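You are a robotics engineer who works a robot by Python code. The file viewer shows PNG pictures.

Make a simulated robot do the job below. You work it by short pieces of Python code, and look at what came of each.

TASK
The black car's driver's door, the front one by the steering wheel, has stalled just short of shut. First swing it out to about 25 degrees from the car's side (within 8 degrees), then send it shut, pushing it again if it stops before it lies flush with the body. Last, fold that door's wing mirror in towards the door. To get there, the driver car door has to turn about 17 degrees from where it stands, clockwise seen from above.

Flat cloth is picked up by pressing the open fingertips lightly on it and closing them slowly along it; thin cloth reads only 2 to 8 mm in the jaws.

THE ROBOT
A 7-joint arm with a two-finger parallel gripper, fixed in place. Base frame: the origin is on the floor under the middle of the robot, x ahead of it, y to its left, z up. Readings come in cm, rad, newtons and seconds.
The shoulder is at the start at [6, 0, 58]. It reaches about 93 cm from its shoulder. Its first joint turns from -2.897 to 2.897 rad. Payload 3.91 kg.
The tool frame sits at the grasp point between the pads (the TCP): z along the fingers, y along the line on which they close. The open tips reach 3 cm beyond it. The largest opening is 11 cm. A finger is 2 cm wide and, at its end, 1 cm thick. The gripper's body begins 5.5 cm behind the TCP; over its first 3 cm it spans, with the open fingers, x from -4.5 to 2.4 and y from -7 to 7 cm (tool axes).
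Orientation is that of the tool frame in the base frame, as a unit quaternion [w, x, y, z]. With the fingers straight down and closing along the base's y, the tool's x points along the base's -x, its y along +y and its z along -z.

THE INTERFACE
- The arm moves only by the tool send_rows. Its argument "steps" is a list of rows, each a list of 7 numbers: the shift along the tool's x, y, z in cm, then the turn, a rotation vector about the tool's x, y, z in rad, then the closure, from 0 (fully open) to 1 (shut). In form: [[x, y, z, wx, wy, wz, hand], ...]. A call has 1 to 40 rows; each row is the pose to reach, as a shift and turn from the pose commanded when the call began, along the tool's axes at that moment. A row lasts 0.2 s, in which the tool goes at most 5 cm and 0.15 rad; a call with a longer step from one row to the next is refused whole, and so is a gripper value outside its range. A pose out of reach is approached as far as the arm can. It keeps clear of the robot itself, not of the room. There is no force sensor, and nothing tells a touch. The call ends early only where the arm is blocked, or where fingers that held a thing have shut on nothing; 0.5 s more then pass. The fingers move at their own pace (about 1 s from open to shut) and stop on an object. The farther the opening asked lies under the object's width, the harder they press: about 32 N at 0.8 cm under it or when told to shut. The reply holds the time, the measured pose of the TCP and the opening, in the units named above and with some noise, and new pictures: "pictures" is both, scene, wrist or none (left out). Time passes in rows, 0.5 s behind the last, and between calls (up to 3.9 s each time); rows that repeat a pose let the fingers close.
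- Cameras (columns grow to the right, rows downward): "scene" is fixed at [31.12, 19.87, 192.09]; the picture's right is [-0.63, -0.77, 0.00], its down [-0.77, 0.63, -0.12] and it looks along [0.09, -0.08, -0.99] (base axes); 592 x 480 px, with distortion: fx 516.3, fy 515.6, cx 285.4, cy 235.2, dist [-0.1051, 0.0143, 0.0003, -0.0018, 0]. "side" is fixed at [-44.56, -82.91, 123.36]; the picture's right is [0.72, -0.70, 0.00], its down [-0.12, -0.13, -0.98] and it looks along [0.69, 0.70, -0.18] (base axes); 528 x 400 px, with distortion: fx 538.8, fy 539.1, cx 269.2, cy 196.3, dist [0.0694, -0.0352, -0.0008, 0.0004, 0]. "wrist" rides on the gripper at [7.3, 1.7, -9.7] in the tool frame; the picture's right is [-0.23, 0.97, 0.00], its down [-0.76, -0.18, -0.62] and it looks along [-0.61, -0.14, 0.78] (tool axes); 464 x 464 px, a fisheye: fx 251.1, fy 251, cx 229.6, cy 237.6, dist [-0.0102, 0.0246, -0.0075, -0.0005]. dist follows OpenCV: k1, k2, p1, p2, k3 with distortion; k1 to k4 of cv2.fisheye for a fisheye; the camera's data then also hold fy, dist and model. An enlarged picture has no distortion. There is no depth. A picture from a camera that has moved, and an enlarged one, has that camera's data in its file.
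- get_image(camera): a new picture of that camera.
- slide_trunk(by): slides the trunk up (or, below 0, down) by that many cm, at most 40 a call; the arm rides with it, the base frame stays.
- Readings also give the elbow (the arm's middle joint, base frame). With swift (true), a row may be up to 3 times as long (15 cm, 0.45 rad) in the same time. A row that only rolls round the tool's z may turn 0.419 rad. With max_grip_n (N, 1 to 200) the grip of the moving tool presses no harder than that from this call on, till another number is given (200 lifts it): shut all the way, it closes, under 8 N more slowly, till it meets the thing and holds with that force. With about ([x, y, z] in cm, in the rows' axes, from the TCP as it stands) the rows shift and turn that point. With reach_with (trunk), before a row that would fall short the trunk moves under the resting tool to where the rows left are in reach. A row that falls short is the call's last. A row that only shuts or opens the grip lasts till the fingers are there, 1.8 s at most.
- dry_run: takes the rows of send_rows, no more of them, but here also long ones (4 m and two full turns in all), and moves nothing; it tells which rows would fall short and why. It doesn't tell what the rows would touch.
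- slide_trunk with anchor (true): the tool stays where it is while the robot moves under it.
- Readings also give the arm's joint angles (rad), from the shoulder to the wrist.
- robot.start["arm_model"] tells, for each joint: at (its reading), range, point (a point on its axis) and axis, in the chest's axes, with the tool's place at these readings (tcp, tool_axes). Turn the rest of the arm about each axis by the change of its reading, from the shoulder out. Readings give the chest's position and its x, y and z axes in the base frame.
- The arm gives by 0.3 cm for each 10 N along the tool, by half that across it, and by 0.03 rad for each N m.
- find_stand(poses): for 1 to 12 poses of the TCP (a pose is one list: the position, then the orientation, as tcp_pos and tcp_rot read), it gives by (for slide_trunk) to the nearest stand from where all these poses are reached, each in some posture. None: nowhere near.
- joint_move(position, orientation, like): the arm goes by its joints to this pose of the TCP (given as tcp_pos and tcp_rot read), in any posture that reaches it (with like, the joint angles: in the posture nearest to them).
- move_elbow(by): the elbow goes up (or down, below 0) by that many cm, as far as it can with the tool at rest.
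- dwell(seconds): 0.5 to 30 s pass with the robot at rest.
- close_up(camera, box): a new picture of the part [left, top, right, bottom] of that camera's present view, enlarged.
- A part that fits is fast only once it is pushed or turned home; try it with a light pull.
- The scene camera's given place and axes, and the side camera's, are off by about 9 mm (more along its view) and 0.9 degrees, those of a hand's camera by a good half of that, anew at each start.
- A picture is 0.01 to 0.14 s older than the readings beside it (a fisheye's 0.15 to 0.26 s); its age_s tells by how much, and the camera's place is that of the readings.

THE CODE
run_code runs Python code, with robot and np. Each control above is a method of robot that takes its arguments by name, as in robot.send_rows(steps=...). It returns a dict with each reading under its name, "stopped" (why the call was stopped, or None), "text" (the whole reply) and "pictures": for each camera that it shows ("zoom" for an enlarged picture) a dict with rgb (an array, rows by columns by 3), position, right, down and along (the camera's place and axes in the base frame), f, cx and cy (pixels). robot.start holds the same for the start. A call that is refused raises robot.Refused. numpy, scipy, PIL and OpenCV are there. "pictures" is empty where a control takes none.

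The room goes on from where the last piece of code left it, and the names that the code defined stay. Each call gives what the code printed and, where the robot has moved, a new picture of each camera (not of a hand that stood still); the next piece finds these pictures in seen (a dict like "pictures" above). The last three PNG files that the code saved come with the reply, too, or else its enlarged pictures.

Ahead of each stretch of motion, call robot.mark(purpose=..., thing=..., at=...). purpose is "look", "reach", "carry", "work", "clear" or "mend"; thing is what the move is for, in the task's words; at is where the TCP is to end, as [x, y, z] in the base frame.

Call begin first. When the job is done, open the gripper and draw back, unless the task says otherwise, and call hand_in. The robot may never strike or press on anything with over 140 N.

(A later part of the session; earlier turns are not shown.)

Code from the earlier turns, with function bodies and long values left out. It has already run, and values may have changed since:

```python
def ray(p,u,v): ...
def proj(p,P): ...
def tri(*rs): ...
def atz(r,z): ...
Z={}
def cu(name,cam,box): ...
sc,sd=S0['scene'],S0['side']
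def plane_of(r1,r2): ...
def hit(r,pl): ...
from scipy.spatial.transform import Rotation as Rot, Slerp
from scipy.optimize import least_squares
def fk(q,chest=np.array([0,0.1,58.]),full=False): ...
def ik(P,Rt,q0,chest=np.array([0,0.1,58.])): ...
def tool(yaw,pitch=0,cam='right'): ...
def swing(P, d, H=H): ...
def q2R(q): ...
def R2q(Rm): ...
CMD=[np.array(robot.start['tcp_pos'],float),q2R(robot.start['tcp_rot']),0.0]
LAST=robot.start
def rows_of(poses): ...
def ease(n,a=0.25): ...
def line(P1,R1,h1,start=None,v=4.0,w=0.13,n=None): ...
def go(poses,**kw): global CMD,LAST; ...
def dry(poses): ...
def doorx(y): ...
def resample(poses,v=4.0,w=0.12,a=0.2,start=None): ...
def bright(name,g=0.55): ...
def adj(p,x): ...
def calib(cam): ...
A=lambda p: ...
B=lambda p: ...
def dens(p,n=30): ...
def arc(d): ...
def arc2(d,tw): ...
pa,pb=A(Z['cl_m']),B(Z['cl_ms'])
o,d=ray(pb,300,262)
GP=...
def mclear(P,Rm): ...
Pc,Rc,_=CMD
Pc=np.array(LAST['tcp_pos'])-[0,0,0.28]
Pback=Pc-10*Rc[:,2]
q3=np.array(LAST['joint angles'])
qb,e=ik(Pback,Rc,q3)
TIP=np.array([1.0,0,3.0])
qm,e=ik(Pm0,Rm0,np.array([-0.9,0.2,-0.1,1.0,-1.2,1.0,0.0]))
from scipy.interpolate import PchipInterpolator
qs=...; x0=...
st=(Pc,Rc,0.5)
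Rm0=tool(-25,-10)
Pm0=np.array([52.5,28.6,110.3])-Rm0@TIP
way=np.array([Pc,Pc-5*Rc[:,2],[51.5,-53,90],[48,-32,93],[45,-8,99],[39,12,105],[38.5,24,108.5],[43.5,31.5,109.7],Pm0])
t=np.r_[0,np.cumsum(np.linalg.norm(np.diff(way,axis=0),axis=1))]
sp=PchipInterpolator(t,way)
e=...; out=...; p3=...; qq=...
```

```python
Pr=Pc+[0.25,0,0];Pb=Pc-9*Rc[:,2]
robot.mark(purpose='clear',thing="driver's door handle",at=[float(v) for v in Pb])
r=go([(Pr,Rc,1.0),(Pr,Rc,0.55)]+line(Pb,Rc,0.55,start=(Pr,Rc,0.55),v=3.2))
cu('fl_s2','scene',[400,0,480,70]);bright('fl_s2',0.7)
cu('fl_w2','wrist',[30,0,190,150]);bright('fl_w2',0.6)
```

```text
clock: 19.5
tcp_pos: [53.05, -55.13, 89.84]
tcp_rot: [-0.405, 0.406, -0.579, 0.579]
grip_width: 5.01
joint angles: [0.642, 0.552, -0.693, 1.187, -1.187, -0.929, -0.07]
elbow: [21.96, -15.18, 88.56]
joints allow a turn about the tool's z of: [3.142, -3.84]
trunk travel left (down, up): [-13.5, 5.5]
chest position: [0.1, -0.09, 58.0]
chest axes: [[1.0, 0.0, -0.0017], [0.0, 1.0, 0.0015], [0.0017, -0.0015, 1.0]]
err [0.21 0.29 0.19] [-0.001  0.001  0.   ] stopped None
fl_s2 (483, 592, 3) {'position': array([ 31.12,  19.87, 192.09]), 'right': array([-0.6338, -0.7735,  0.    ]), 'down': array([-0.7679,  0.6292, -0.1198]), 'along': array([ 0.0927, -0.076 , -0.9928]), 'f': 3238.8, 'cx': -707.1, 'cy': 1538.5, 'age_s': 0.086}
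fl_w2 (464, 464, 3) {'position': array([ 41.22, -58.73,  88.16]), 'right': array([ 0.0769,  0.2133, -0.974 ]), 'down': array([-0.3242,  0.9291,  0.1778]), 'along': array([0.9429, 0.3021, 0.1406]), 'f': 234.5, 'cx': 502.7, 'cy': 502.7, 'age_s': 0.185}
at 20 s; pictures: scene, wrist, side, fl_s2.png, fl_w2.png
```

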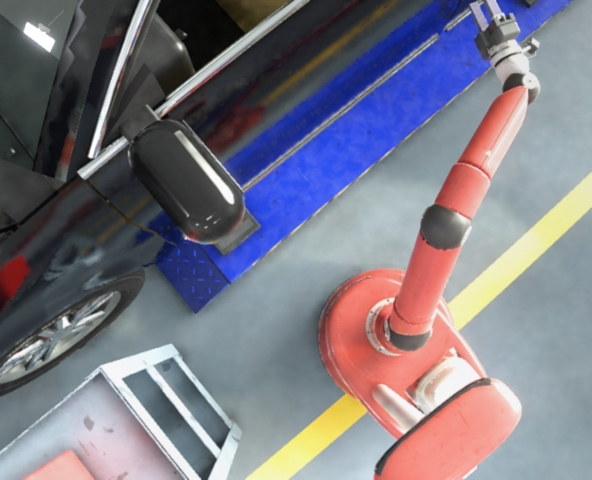

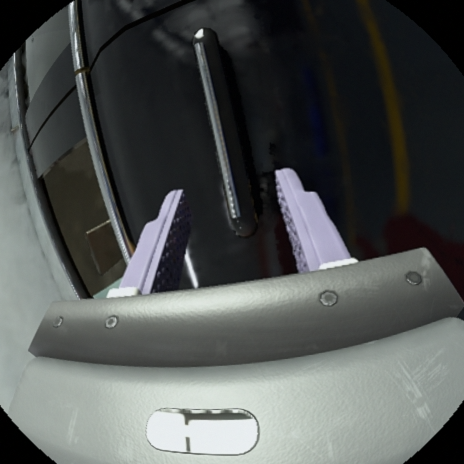

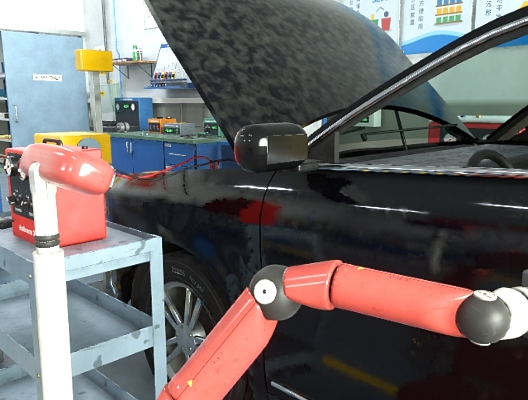

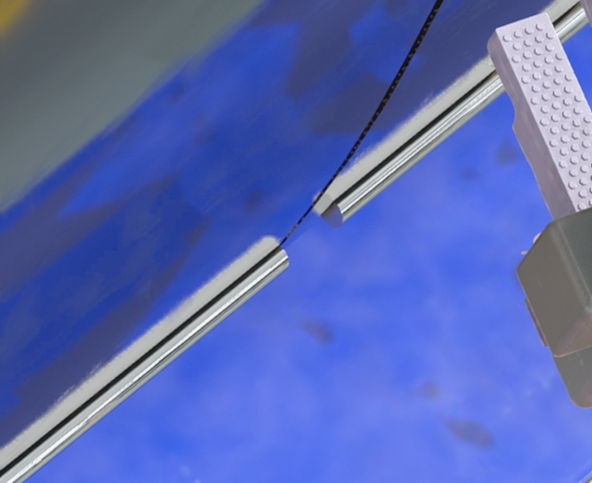

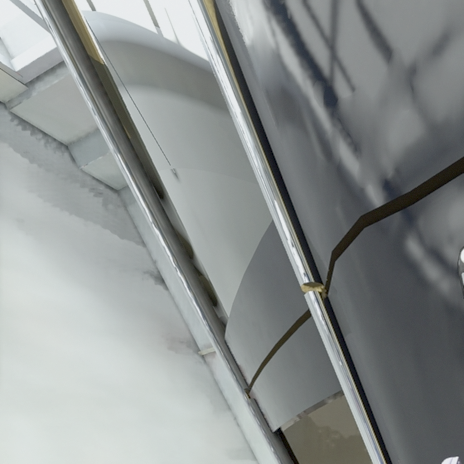

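```python
way=np.array([CMD[0],[48,-32,93],[45,-8,99],[38.5,12,105],[37.5,24,108.5],[43,32,109.7],Pm0])
t=np.r_[0,np.cumsum(np.linalg.norm(np.diff(way,axis=0),axis=1))];sp=PchipInterpolator(t,way)
yw=PchipInterpolator(t,[-20,-58,-58,-48,-38,-29,-25]);pt=PchipInterpolator(t,[0,9,5,-3,-8,-10,-10])
out=[(sp(x),tool(float(yw(x)),float(pt(x))),float(np.interp(x,[0,10,60],[0.55,0.55,1.0]))) for x in np.linspace(0,t[-1],80)[1:]]
p3=resample(out,v=4.2,w=0.11,a=0.18);print(len(p3),[round(float(mclear(P,Rm)),1) for P,Rm,h in p3[-12:]])
d=robot.dry_run(steps=rows_of(p3))['text'];print(d)
if 'every row is in reach' in d:
    robot.mark(purpose='reach',thing="wing mirror",at=[float(v) for v in Pm0])
    r=go(p3)
    cu('m1','scene',[65,80,285,300]);bright('m1',0.7)
    cu('m1s','side',[180,105,360,205]);bright('m1s',0.7)
```

```text
32 [6.5, 7.1, 5.2, 4.4, 4.9, 5.3, 5.2, 4.0, 3.1, 2.6, 2.2, 2.1]
every row is in reach
clock: 27.7
tcp_pos: [50.26, 30.79, 109.83]
tcp_rot: [-0.411, 0.347, -0.543, 0.645]
grip_width: 0.0
joint angles: [-1.578, 0.913, -2.086, 0.962, 0.131, 0.848, -0.853]
elbow: [9.33, 28.56, 82.41]
joints allow a turn about the tool's z of: [4.189, -2.618]
trunk travel left (down, up): [-13.5, 5.5]
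chest position: [-0.01, 0.29, 57.92]
chest axes: [[1.0, 0.0, -0.0009], [0.0, 1.0, -0.0039], [0.0009, 0.0039, 1.0]]
err [0.01 0.04 0.05] [0.001 0.004 0.001] stopped None
m1 (483, 592, 3) {'position': array([ 31.12,  19.87, 192.09]), 'right': array([-0.6338, -0.7735,  0.    ]), 'down': array([-0.7679,  0.6292, -0.1198]), 'along': array([ 0.0927, -0.076 , -0.9928]), 'f': 1102.4, 'cx': 538.0, 'cy': 341.3, 'age_s': 0.074}
m1s (399, 528, 3) {'position': array([-44.56, -82.91, 123.36]), 'right': array([ 0.7158, -0.6983,  0.    ]), 'down': array([-0.1228, -0.1259, -0.9844]), 'along': array([ 0.6875,  0.7046, -0.1759]), 'f': 1583.2, 'cx': 261.6, 'cy': 320.5, 'age_s': 0.082}
at 28 s; pictures: scene, wrist, side, m1.png, m1s.png
```

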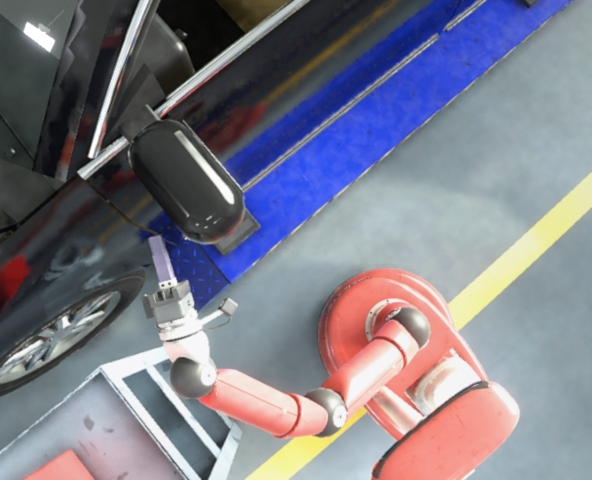

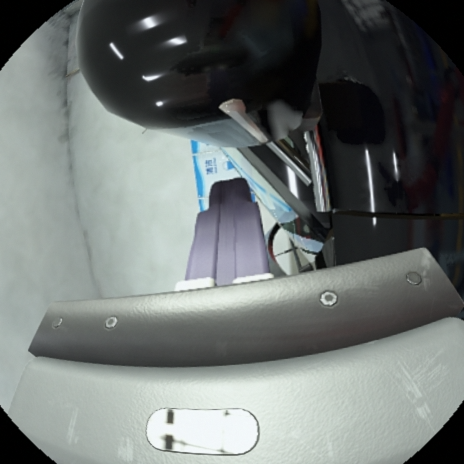

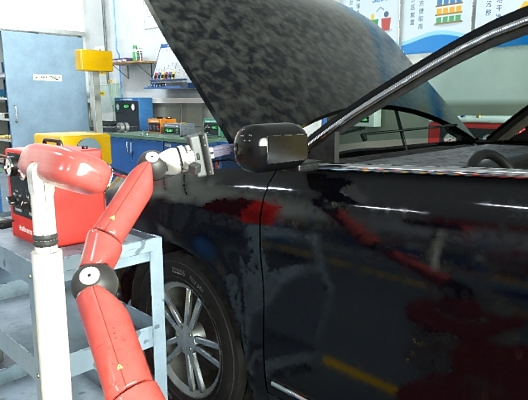

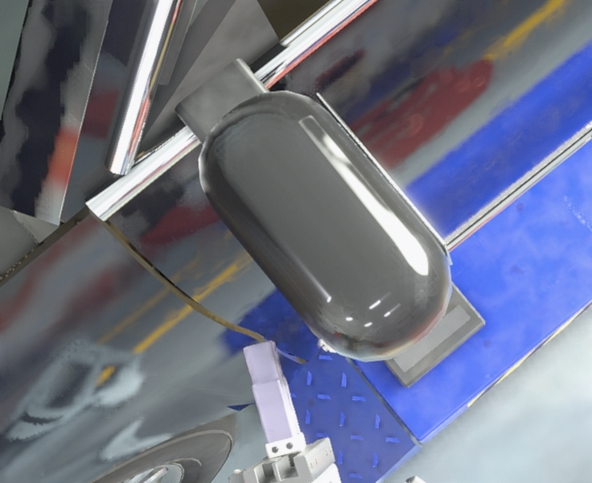

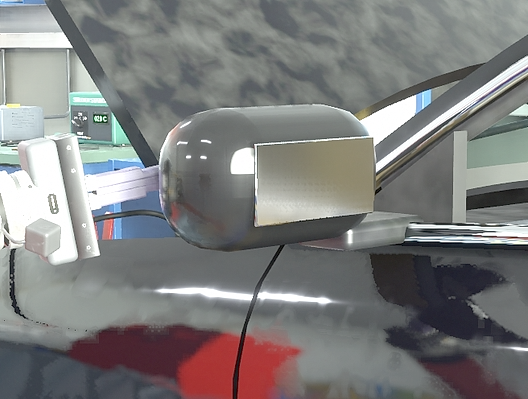

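```python
P1,R1=np.array(LAST['tcp_pos']),q2R(LAST['tcp_rot'])
tw=P1+R1@[1,-1,3];ts=atz(ray(A(Z['m1']),273,342),tw[2]);print(tw.round(1),ts.round(1))
OFF=tw-ts
PV=np.array([66,20.3,0])+OFF;C0=np.array([52.3,26.4,110.3])+OFF
def mpose(th,PV=PV):
    Rm=tool(-25+th*0.15,-10);return (swing(C0,-th,PV)-Rm@TIP,Rm,1.0)
pth=resample([mpose(th) for th in np.linspace(0,45,20)],v=1.2,a=0.2)
d=robot.dry_run(steps=rows_of(pth))['text'];print(d,len(pth))
if 'every row is in reach' in d and np.linalg.norm(OFF)<1.5:
    robot.mark(purpose='work',thing="wing mirror",at=[float(v) for v in pth[-1][0]])
    r=go(pth)
    cu('m2','scene',[65,60,285,280]);bright('m2',0.7)
    cu('m2s','side',[220,105,400,205]);bright('m2s',0.7)
```

```text
[ 52.4  28.7 111.3] [ 51.4  28.9 111.3]
every row is in reach 16
clock: 31.1
tcp_pos: [50.05, 17.14, 109.91]
tcp_rot: [-0.451, 0.377, -0.521, 0.619]
grip_width: 0.0
joint angles: [-1.876, 0.733, -2.19, 1.442, 0.066, 0.387, -1.033]
elbow: [1.73, 23.16, 87.39]
joints allow a turn about the tool's z of: [4.712, -0.349]
trunk travel left (down, up): [-13.5, 5.5]
chest position: [-0.04, 0.32, 58.11]
chest axes: [[1.0, 0.0, 0.0005], [0.0, 1.0, -0.0047], [-0.0005, 0.0047, 1.0]]
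err [-0.4   0.48  0.13] [ 0.003 -0.     0.004] stopped None
m2 (483, 592, 3) {'position': array([ 31.12,  19.87, 192.09]), 'right': array([-0.6338, -0.7735,  0.    ]), 'down': array([-0.7679,  0.6292, -0.1198]), 'along': array([ 0.0927, -0.076 , -0.9928]), 'f': 1099.3, 'cx': 537.9, 'cy': 385.3, 'age_s': 0.121}
m2s (399, 528, 3) {'position': array([-44.56, -82.91, 123.36]), 'right': array([ 0.7158, -0.6983,  0.    ]), 'down': array([-0.1228, -0.1259, -0.9844]), 'along': array([ 0.6875,  0.7046, -0.1759]), 'f': 1585.4, 'cx': 144.6, 'cy': 320.5, 'age_s': 0.063}
at 31 s; pictures: scene, wrist, side, m2.png, m2s.png
```

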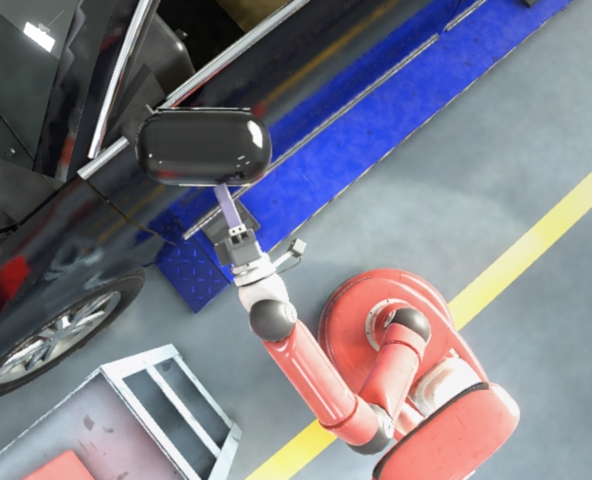

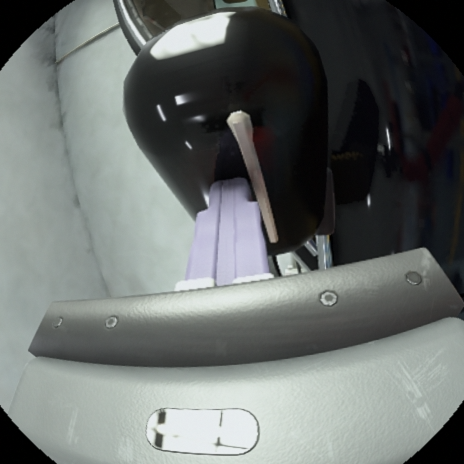

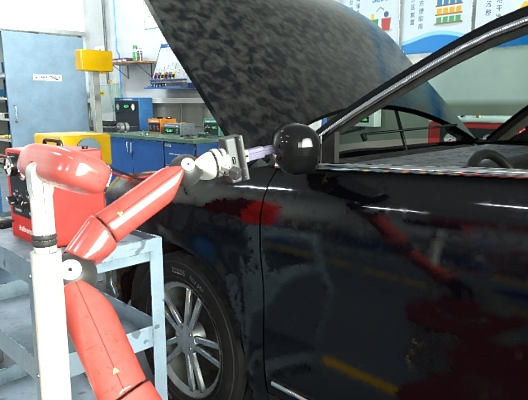

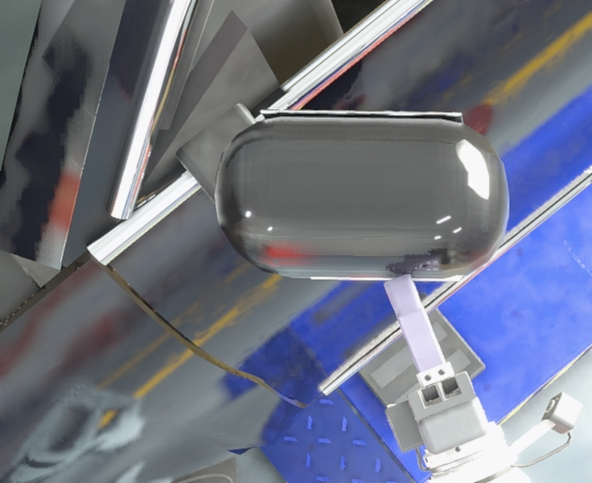

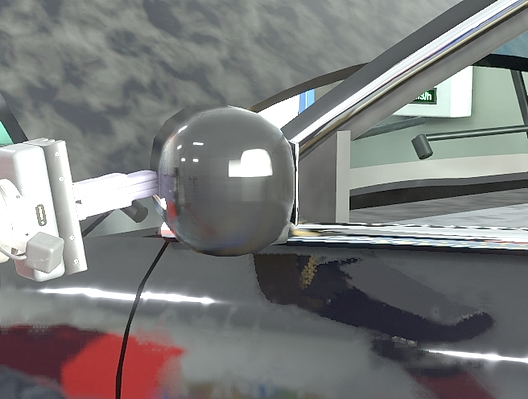

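```python
g0=np.array([atz(ray(A(Z['cl_m']),*u),113.9)[:2] for u in [(348,111),(501,296)]])
def mang(p,uvs):
    g=np.array([atz(ray(A(p),*u),113.9)[:2] for u in uvs]);a=g0[1]-g0[0];b=g[1]-g[0]
    th=np.arctan2(a[0]*b[1]-a[1]*b[0],a@b);R2=np.array([[np.cos(th),-np.sin(th)],[np.sin(th),np.cos(th)]])
    pv=np.linalg.solve(np.eye(2)-R2,g.mean(0)-R2@g0.mean(0));print(g.round(1),np.degrees(th).round(1),pv.round(1));return np.degrees(th),pv
th1,pv1=mang(Z['m2'],[(260,111),(462,114)])
P2,R2_=np.array(LAST['tcp_pos']),q2R(LAST['tcp_rot'])
tw=P2+R2_@[1,-1,3];print(tw.round(1),atz(ray(A(Z['m2']),411,276),tw[2]).round(1))
```

```text
[[67.9 16.8]
 [58.2  5.2]] 49.8 [63.3 20.6]
[ 52.4  15.3 111.4] [ 51.5  15.7 111.4]
at 31 s; pictures: none, as the robot has not moved
```

```python
PV2=np.array([64.2,20.3,0]);T0=CMD[0]+CMD[1]@TIP
def mp2(dth):
    Rm=tool(-18.25,-10);return (swing(T0,-dth,PV2)-Rm@TIP,Rm,1.0)
dry([mp2(a) for a in range(4,45,4)])
robot.mark(purpose='work',thing="wing mirror",at=[float(v) for v in mp2(28)[0]])
dth=0
while dth<41:
    r=robot.send_rows(steps=rows_of([mp2(dth+3.5),mp2(dth+7)]));dth+=7;CMD=list(mp2(dth));LAST=r
    e=np.array(r['tcp_pos'])-CMD[0];a=np.radians(th1+dth);lag=e[:2]@[-np.sin(a),np.cos(a)]
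    print(dth,r['tcp_pos'],e.round(2),round(lag,2),r['stopped'])
    if lag>1.05 or r['stopped']: break
cu('m3','scene',[65,40,285,260]);bright('m3',0.7)
```

```text
every row is in reach
7 [50.73, 15.78, 109.9] [-0.47  0.45  0.12] 0.64 None
14 [51.24, 15.13, 110.16] [-0.88  1.03  0.38] 1.24 None
m3 (483, 592, 3) {'position': array([ 31.12,  19.87, 192.09]), 'right': array([-0.6338, -0.7735,  0.    ]), 'down': array([-0.7679,  0.6292, -0.1198]), 'along': array([ 0.0927, -0.076 , -0.9928]), 'f': 1095.0, 'cx': 537.7, 'cy': 428.9, 'age_s': 0.084}
at 32 s; pictures: scene, wrist, side, m3.png
```

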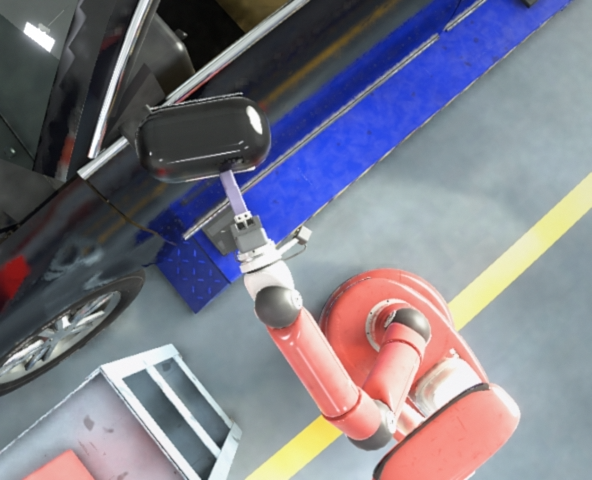

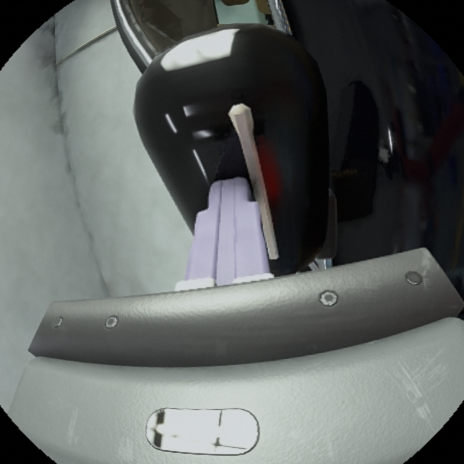

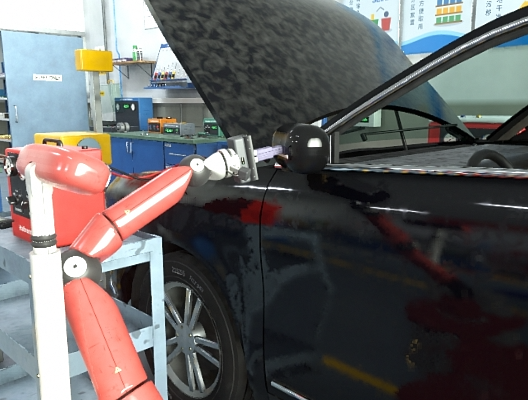

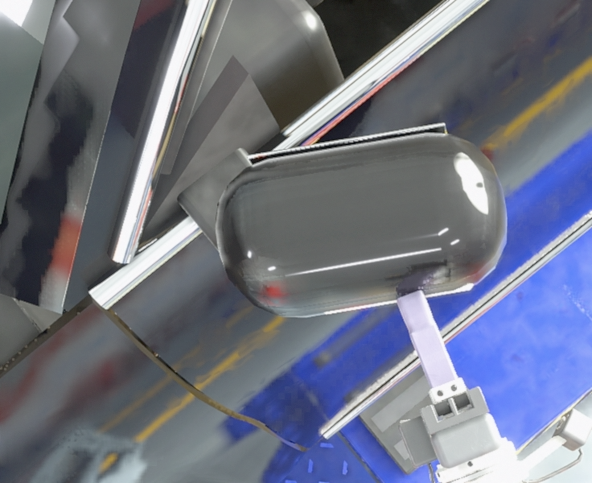

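```python
th2,pv2=mang(Z['m3'],[(247,156),(445,124)])
cu('m3b','scene',[190,70,290,150]);bright('m3b',0.7)
cu('m3s','side',[240,110,360,190]);bright('m3s',0.7)
print(LAST['text'])
```

```text
[[68.5 17.6]
 [61.2  4.5]] 60.4 [63.4 20.6]
m3b (483, 592, 3) {'position': array([ 31.12,  19.87, 192.09]), 'right': array([-0.6338, -0.7735,  0.    ]), 'down': array([-0.7679,  0.6292, -0.1198]), 'along': array([ 0.0927, -0.076 , -0.9928]), 'f': 3014.9, 'cx': 564.1, 'cy': 981.0, 'age_s': 0.084}
m3s (399, 528, 3) {'position': array([-44.56, -82.91, 123.36]), 'right': array([ 0.7158, -0.6983,  0.    ]), 'down': array([-0.1228, -0.1259, -0.9844]), 'along': array([ 0.6875,  0.7046, -0.1759]), 'f': 2374.2, 'cx': 128.5, 'cy': 402.8, 'age_s': 0.093}
clock: 32.4
tcp_pos: [51.24, 15.13, 110.16]
tcp_rot: [-0.451, 0.378, -0.52, 0.619]
grip_width: 0.0
joint angles: [-1.861, 0.695, -2.176, 1.456, 0.056, 0.344, -1.051]
elbow: [2.78, 22.23, 88.28]
joints allow a turn about the tool's z of: [4.887, -0.524]
trunk travel left (down, up): [-13.5, 5.5]
chest position: [-0.18, 0.31, 57.89]
chest axes: [[1.0, 0.0009, 0.0022], [-0.0009, 1.0, -0.0055], [-0.0022, 0.0055, 1.0]]
at 32 s; pictures: m3b.png, m3s.png
```

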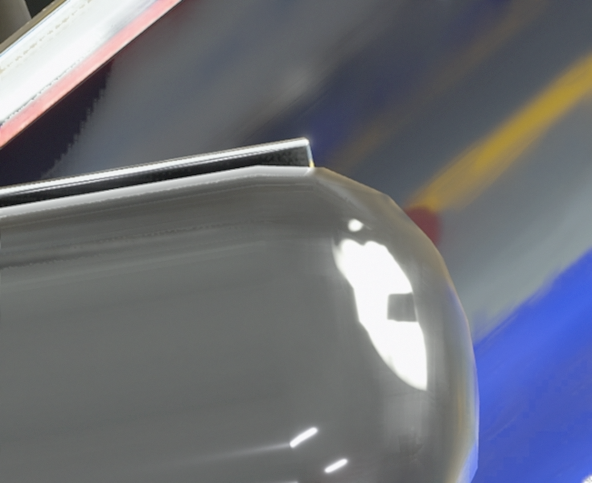

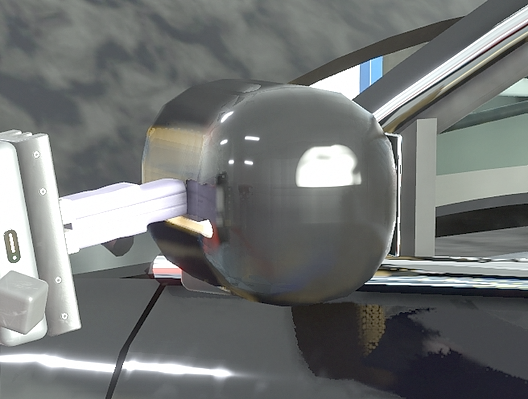

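```python
Pn=CMD[0]+0.4*np.array([0.95,-0.3,0])
robot.mark(purpose='work',thing="wing mirror",at=[float(v) for v in Pn])
r=go([(Pn,CMD[1],1.0)])
cu('m4b','scene',[190,70,290,150]);bright('m4b',0.7)
```

```text
clock: 32.9
tcp_pos: [51.25, 15.13, 110.16]
tcp_rot: [-0.451, 0.378, -0.52, 0.619]
grip_width: 0.0
joint angles: [-1.855, 0.691, -2.171, 1.454, 0.054, 0.346, -1.051]
elbow: [2.92, 22.27, 88.42]
joints allow a turn about the tool's z of: [4.887, -0.698]
trunk travel left (down, up): [-13.5, 5.5]
chest position: [-0.29, 0.38, 57.89]
chest axes: [[1.0, 0.0009, 0.0042], [-0.0008, 1.0, -0.0062], [-0.0042, 0.0062, 1.0]]
err [-1.25  1.15  0.38] [ 0.001 -0.     0.006] stopped None
m4b (483, 592, 3) {'position': array([ 31.12,  19.87, 192.09]), 'right': array([-0.6338, -0.7735,  0.    ]), 'down': array([-0.7679,  0.6292, -0.1198]), 'along': array([ 0.0927, -0.076 , -0.9928]), 'f': 3014.9, 'cx': 564.1, 'cy': 981.0, 'age_s': 0.117}
at 33 s; pictures: scene, wrist, side, m4b.png
```

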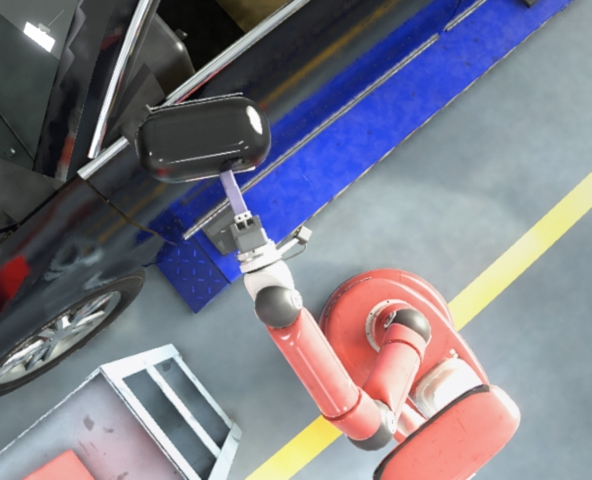

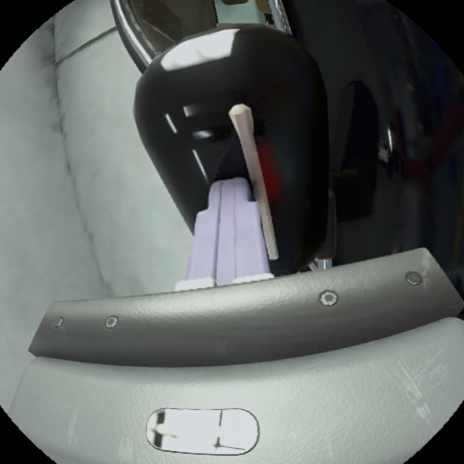

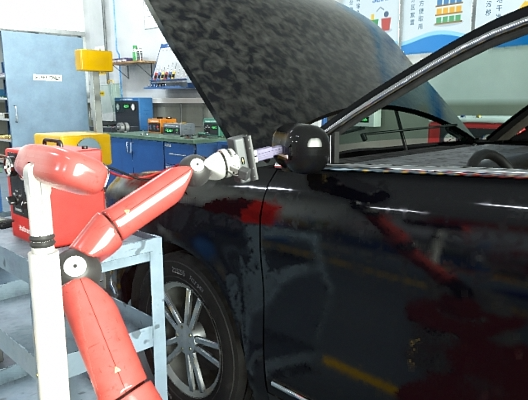

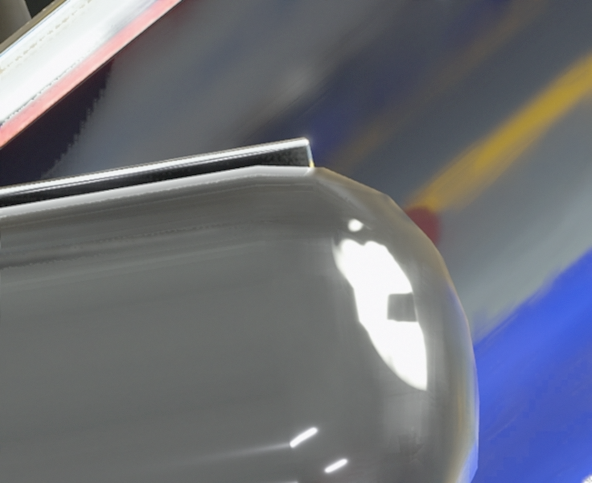

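```python
Pe=np.array([42.0,21.0,108.0])
pth=line(Pe,tool(-30,-10),0.0,v=2.2)
Pn=CMD[0];pth=[(P,Rm,float(np.interp(np.linalg.norm(P-Pn),[0,4,11],[1,1,0]))) for P,Rm,h in pth]
d=robot.dry_run(steps=rows_of(pth))['text'];print(d,len(pth))
if 'every row is in reach' in d:
    robot.mark(purpose='clear',thing="wing mirror",at=[float(v) for v in Pe])
    r=go(pth)
    cu('m5b','scene',[190,70,290,150]);bright('m5b',0.7)
    cu('fl_s3','scene',[400,0,480,70]);bright('fl_s3',0.7)
```

```text
every row is in reach 8
clock: 35.7
tcp_pos: [41.94, 20.98, 108.25]
tcp_rot: [-0.385, 0.32, -0.555, 0.664]
grip_width: 10.98
joint angles: [-1.873, 1.009, -2.356, 1.461, 0.152, 0.663, -1.005]
elbow: [-0.24, 29.8, 80.14]
joints allow a turn about the tool's z of: [4.363, 0.0]
trunk travel left (down, up): [-13.5, 5.5]
chest position: [-0.09, 0.26, 57.95]
chest axes: [[1.0, 0.0, -0.0001], [0.0, 1.0, -0.0037], [0.0001, 0.0037, 1.0]]
err [-0.06 -0.02  0.25] [-0.001 -0.006  0.002] stopped None
m5b (483, 592, 3) {'position': array([ 31.12,  19.87, 192.09]), 'right': array([-0.6338, -0.7735,  0.    ]), 'down': array([-0.7679,  0.6292, -0.1198]), 'along': array([ 0.0927, -0.076 , -0.9928]), 'f': 3014.9, 'cx': 564.1, 'cy': 981.0, 'age_s': 0.109}
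fl_s3 (483, 592, 3) {'position': array([ 31.12,  19.87, 192.09]), 'right': array([-0.6338, -0.7735,  0.    ]), 'down': array([-0.7679,  0.6292, -0.1198]), 'along': array([ 0.0927, -0.076 , -0.9928]), 'f': 3238.8, 'cx': -707.1, 'cy': 1538.5, 'age_s': 0.109}
at 36 s; pictures: scene, wrist, side, m5b.png, fl_s3.png
```

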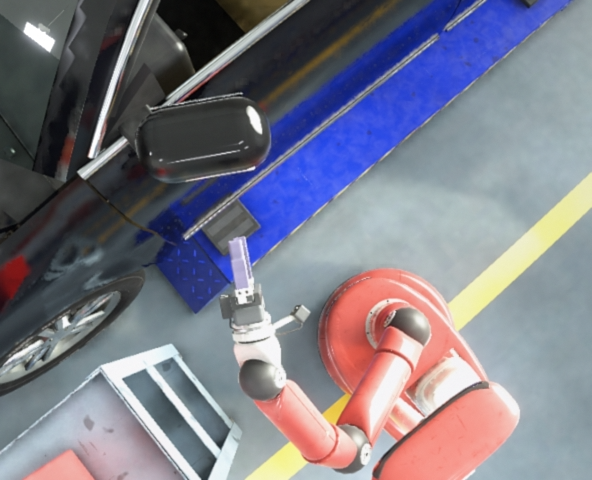

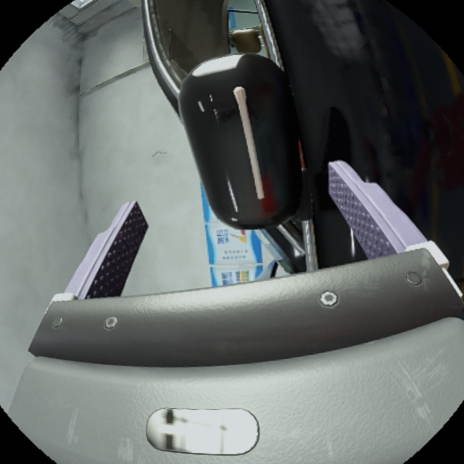

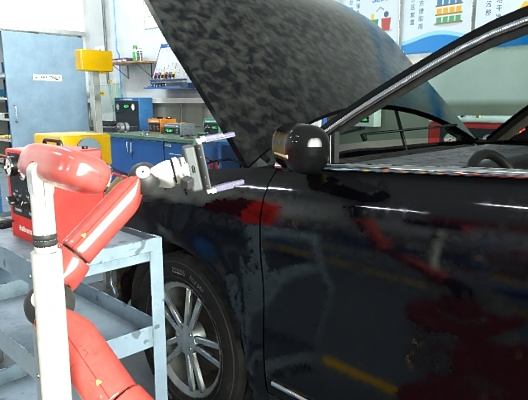

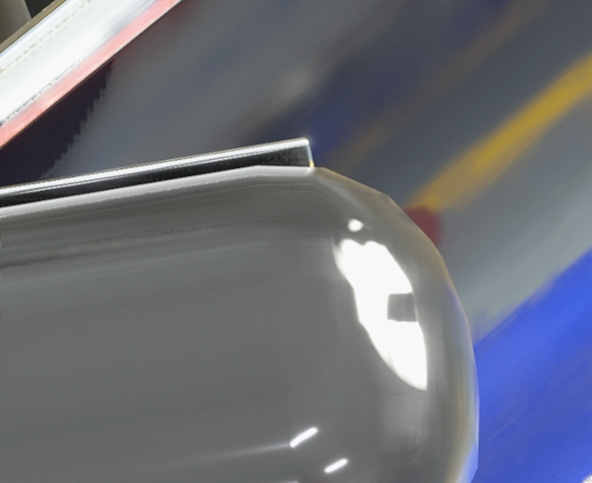

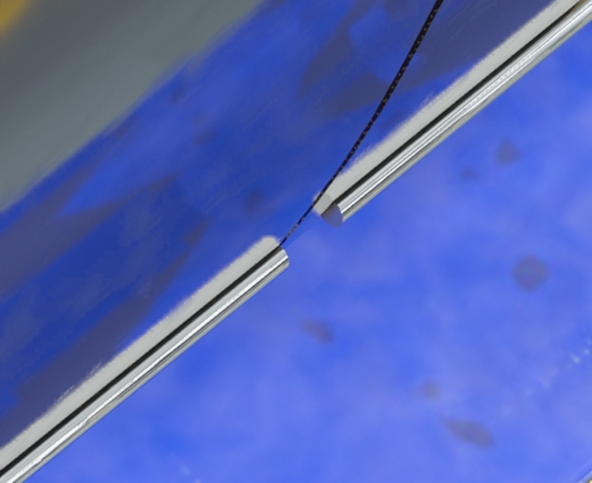

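Request:
hand_in()

```text
Handed in.
```

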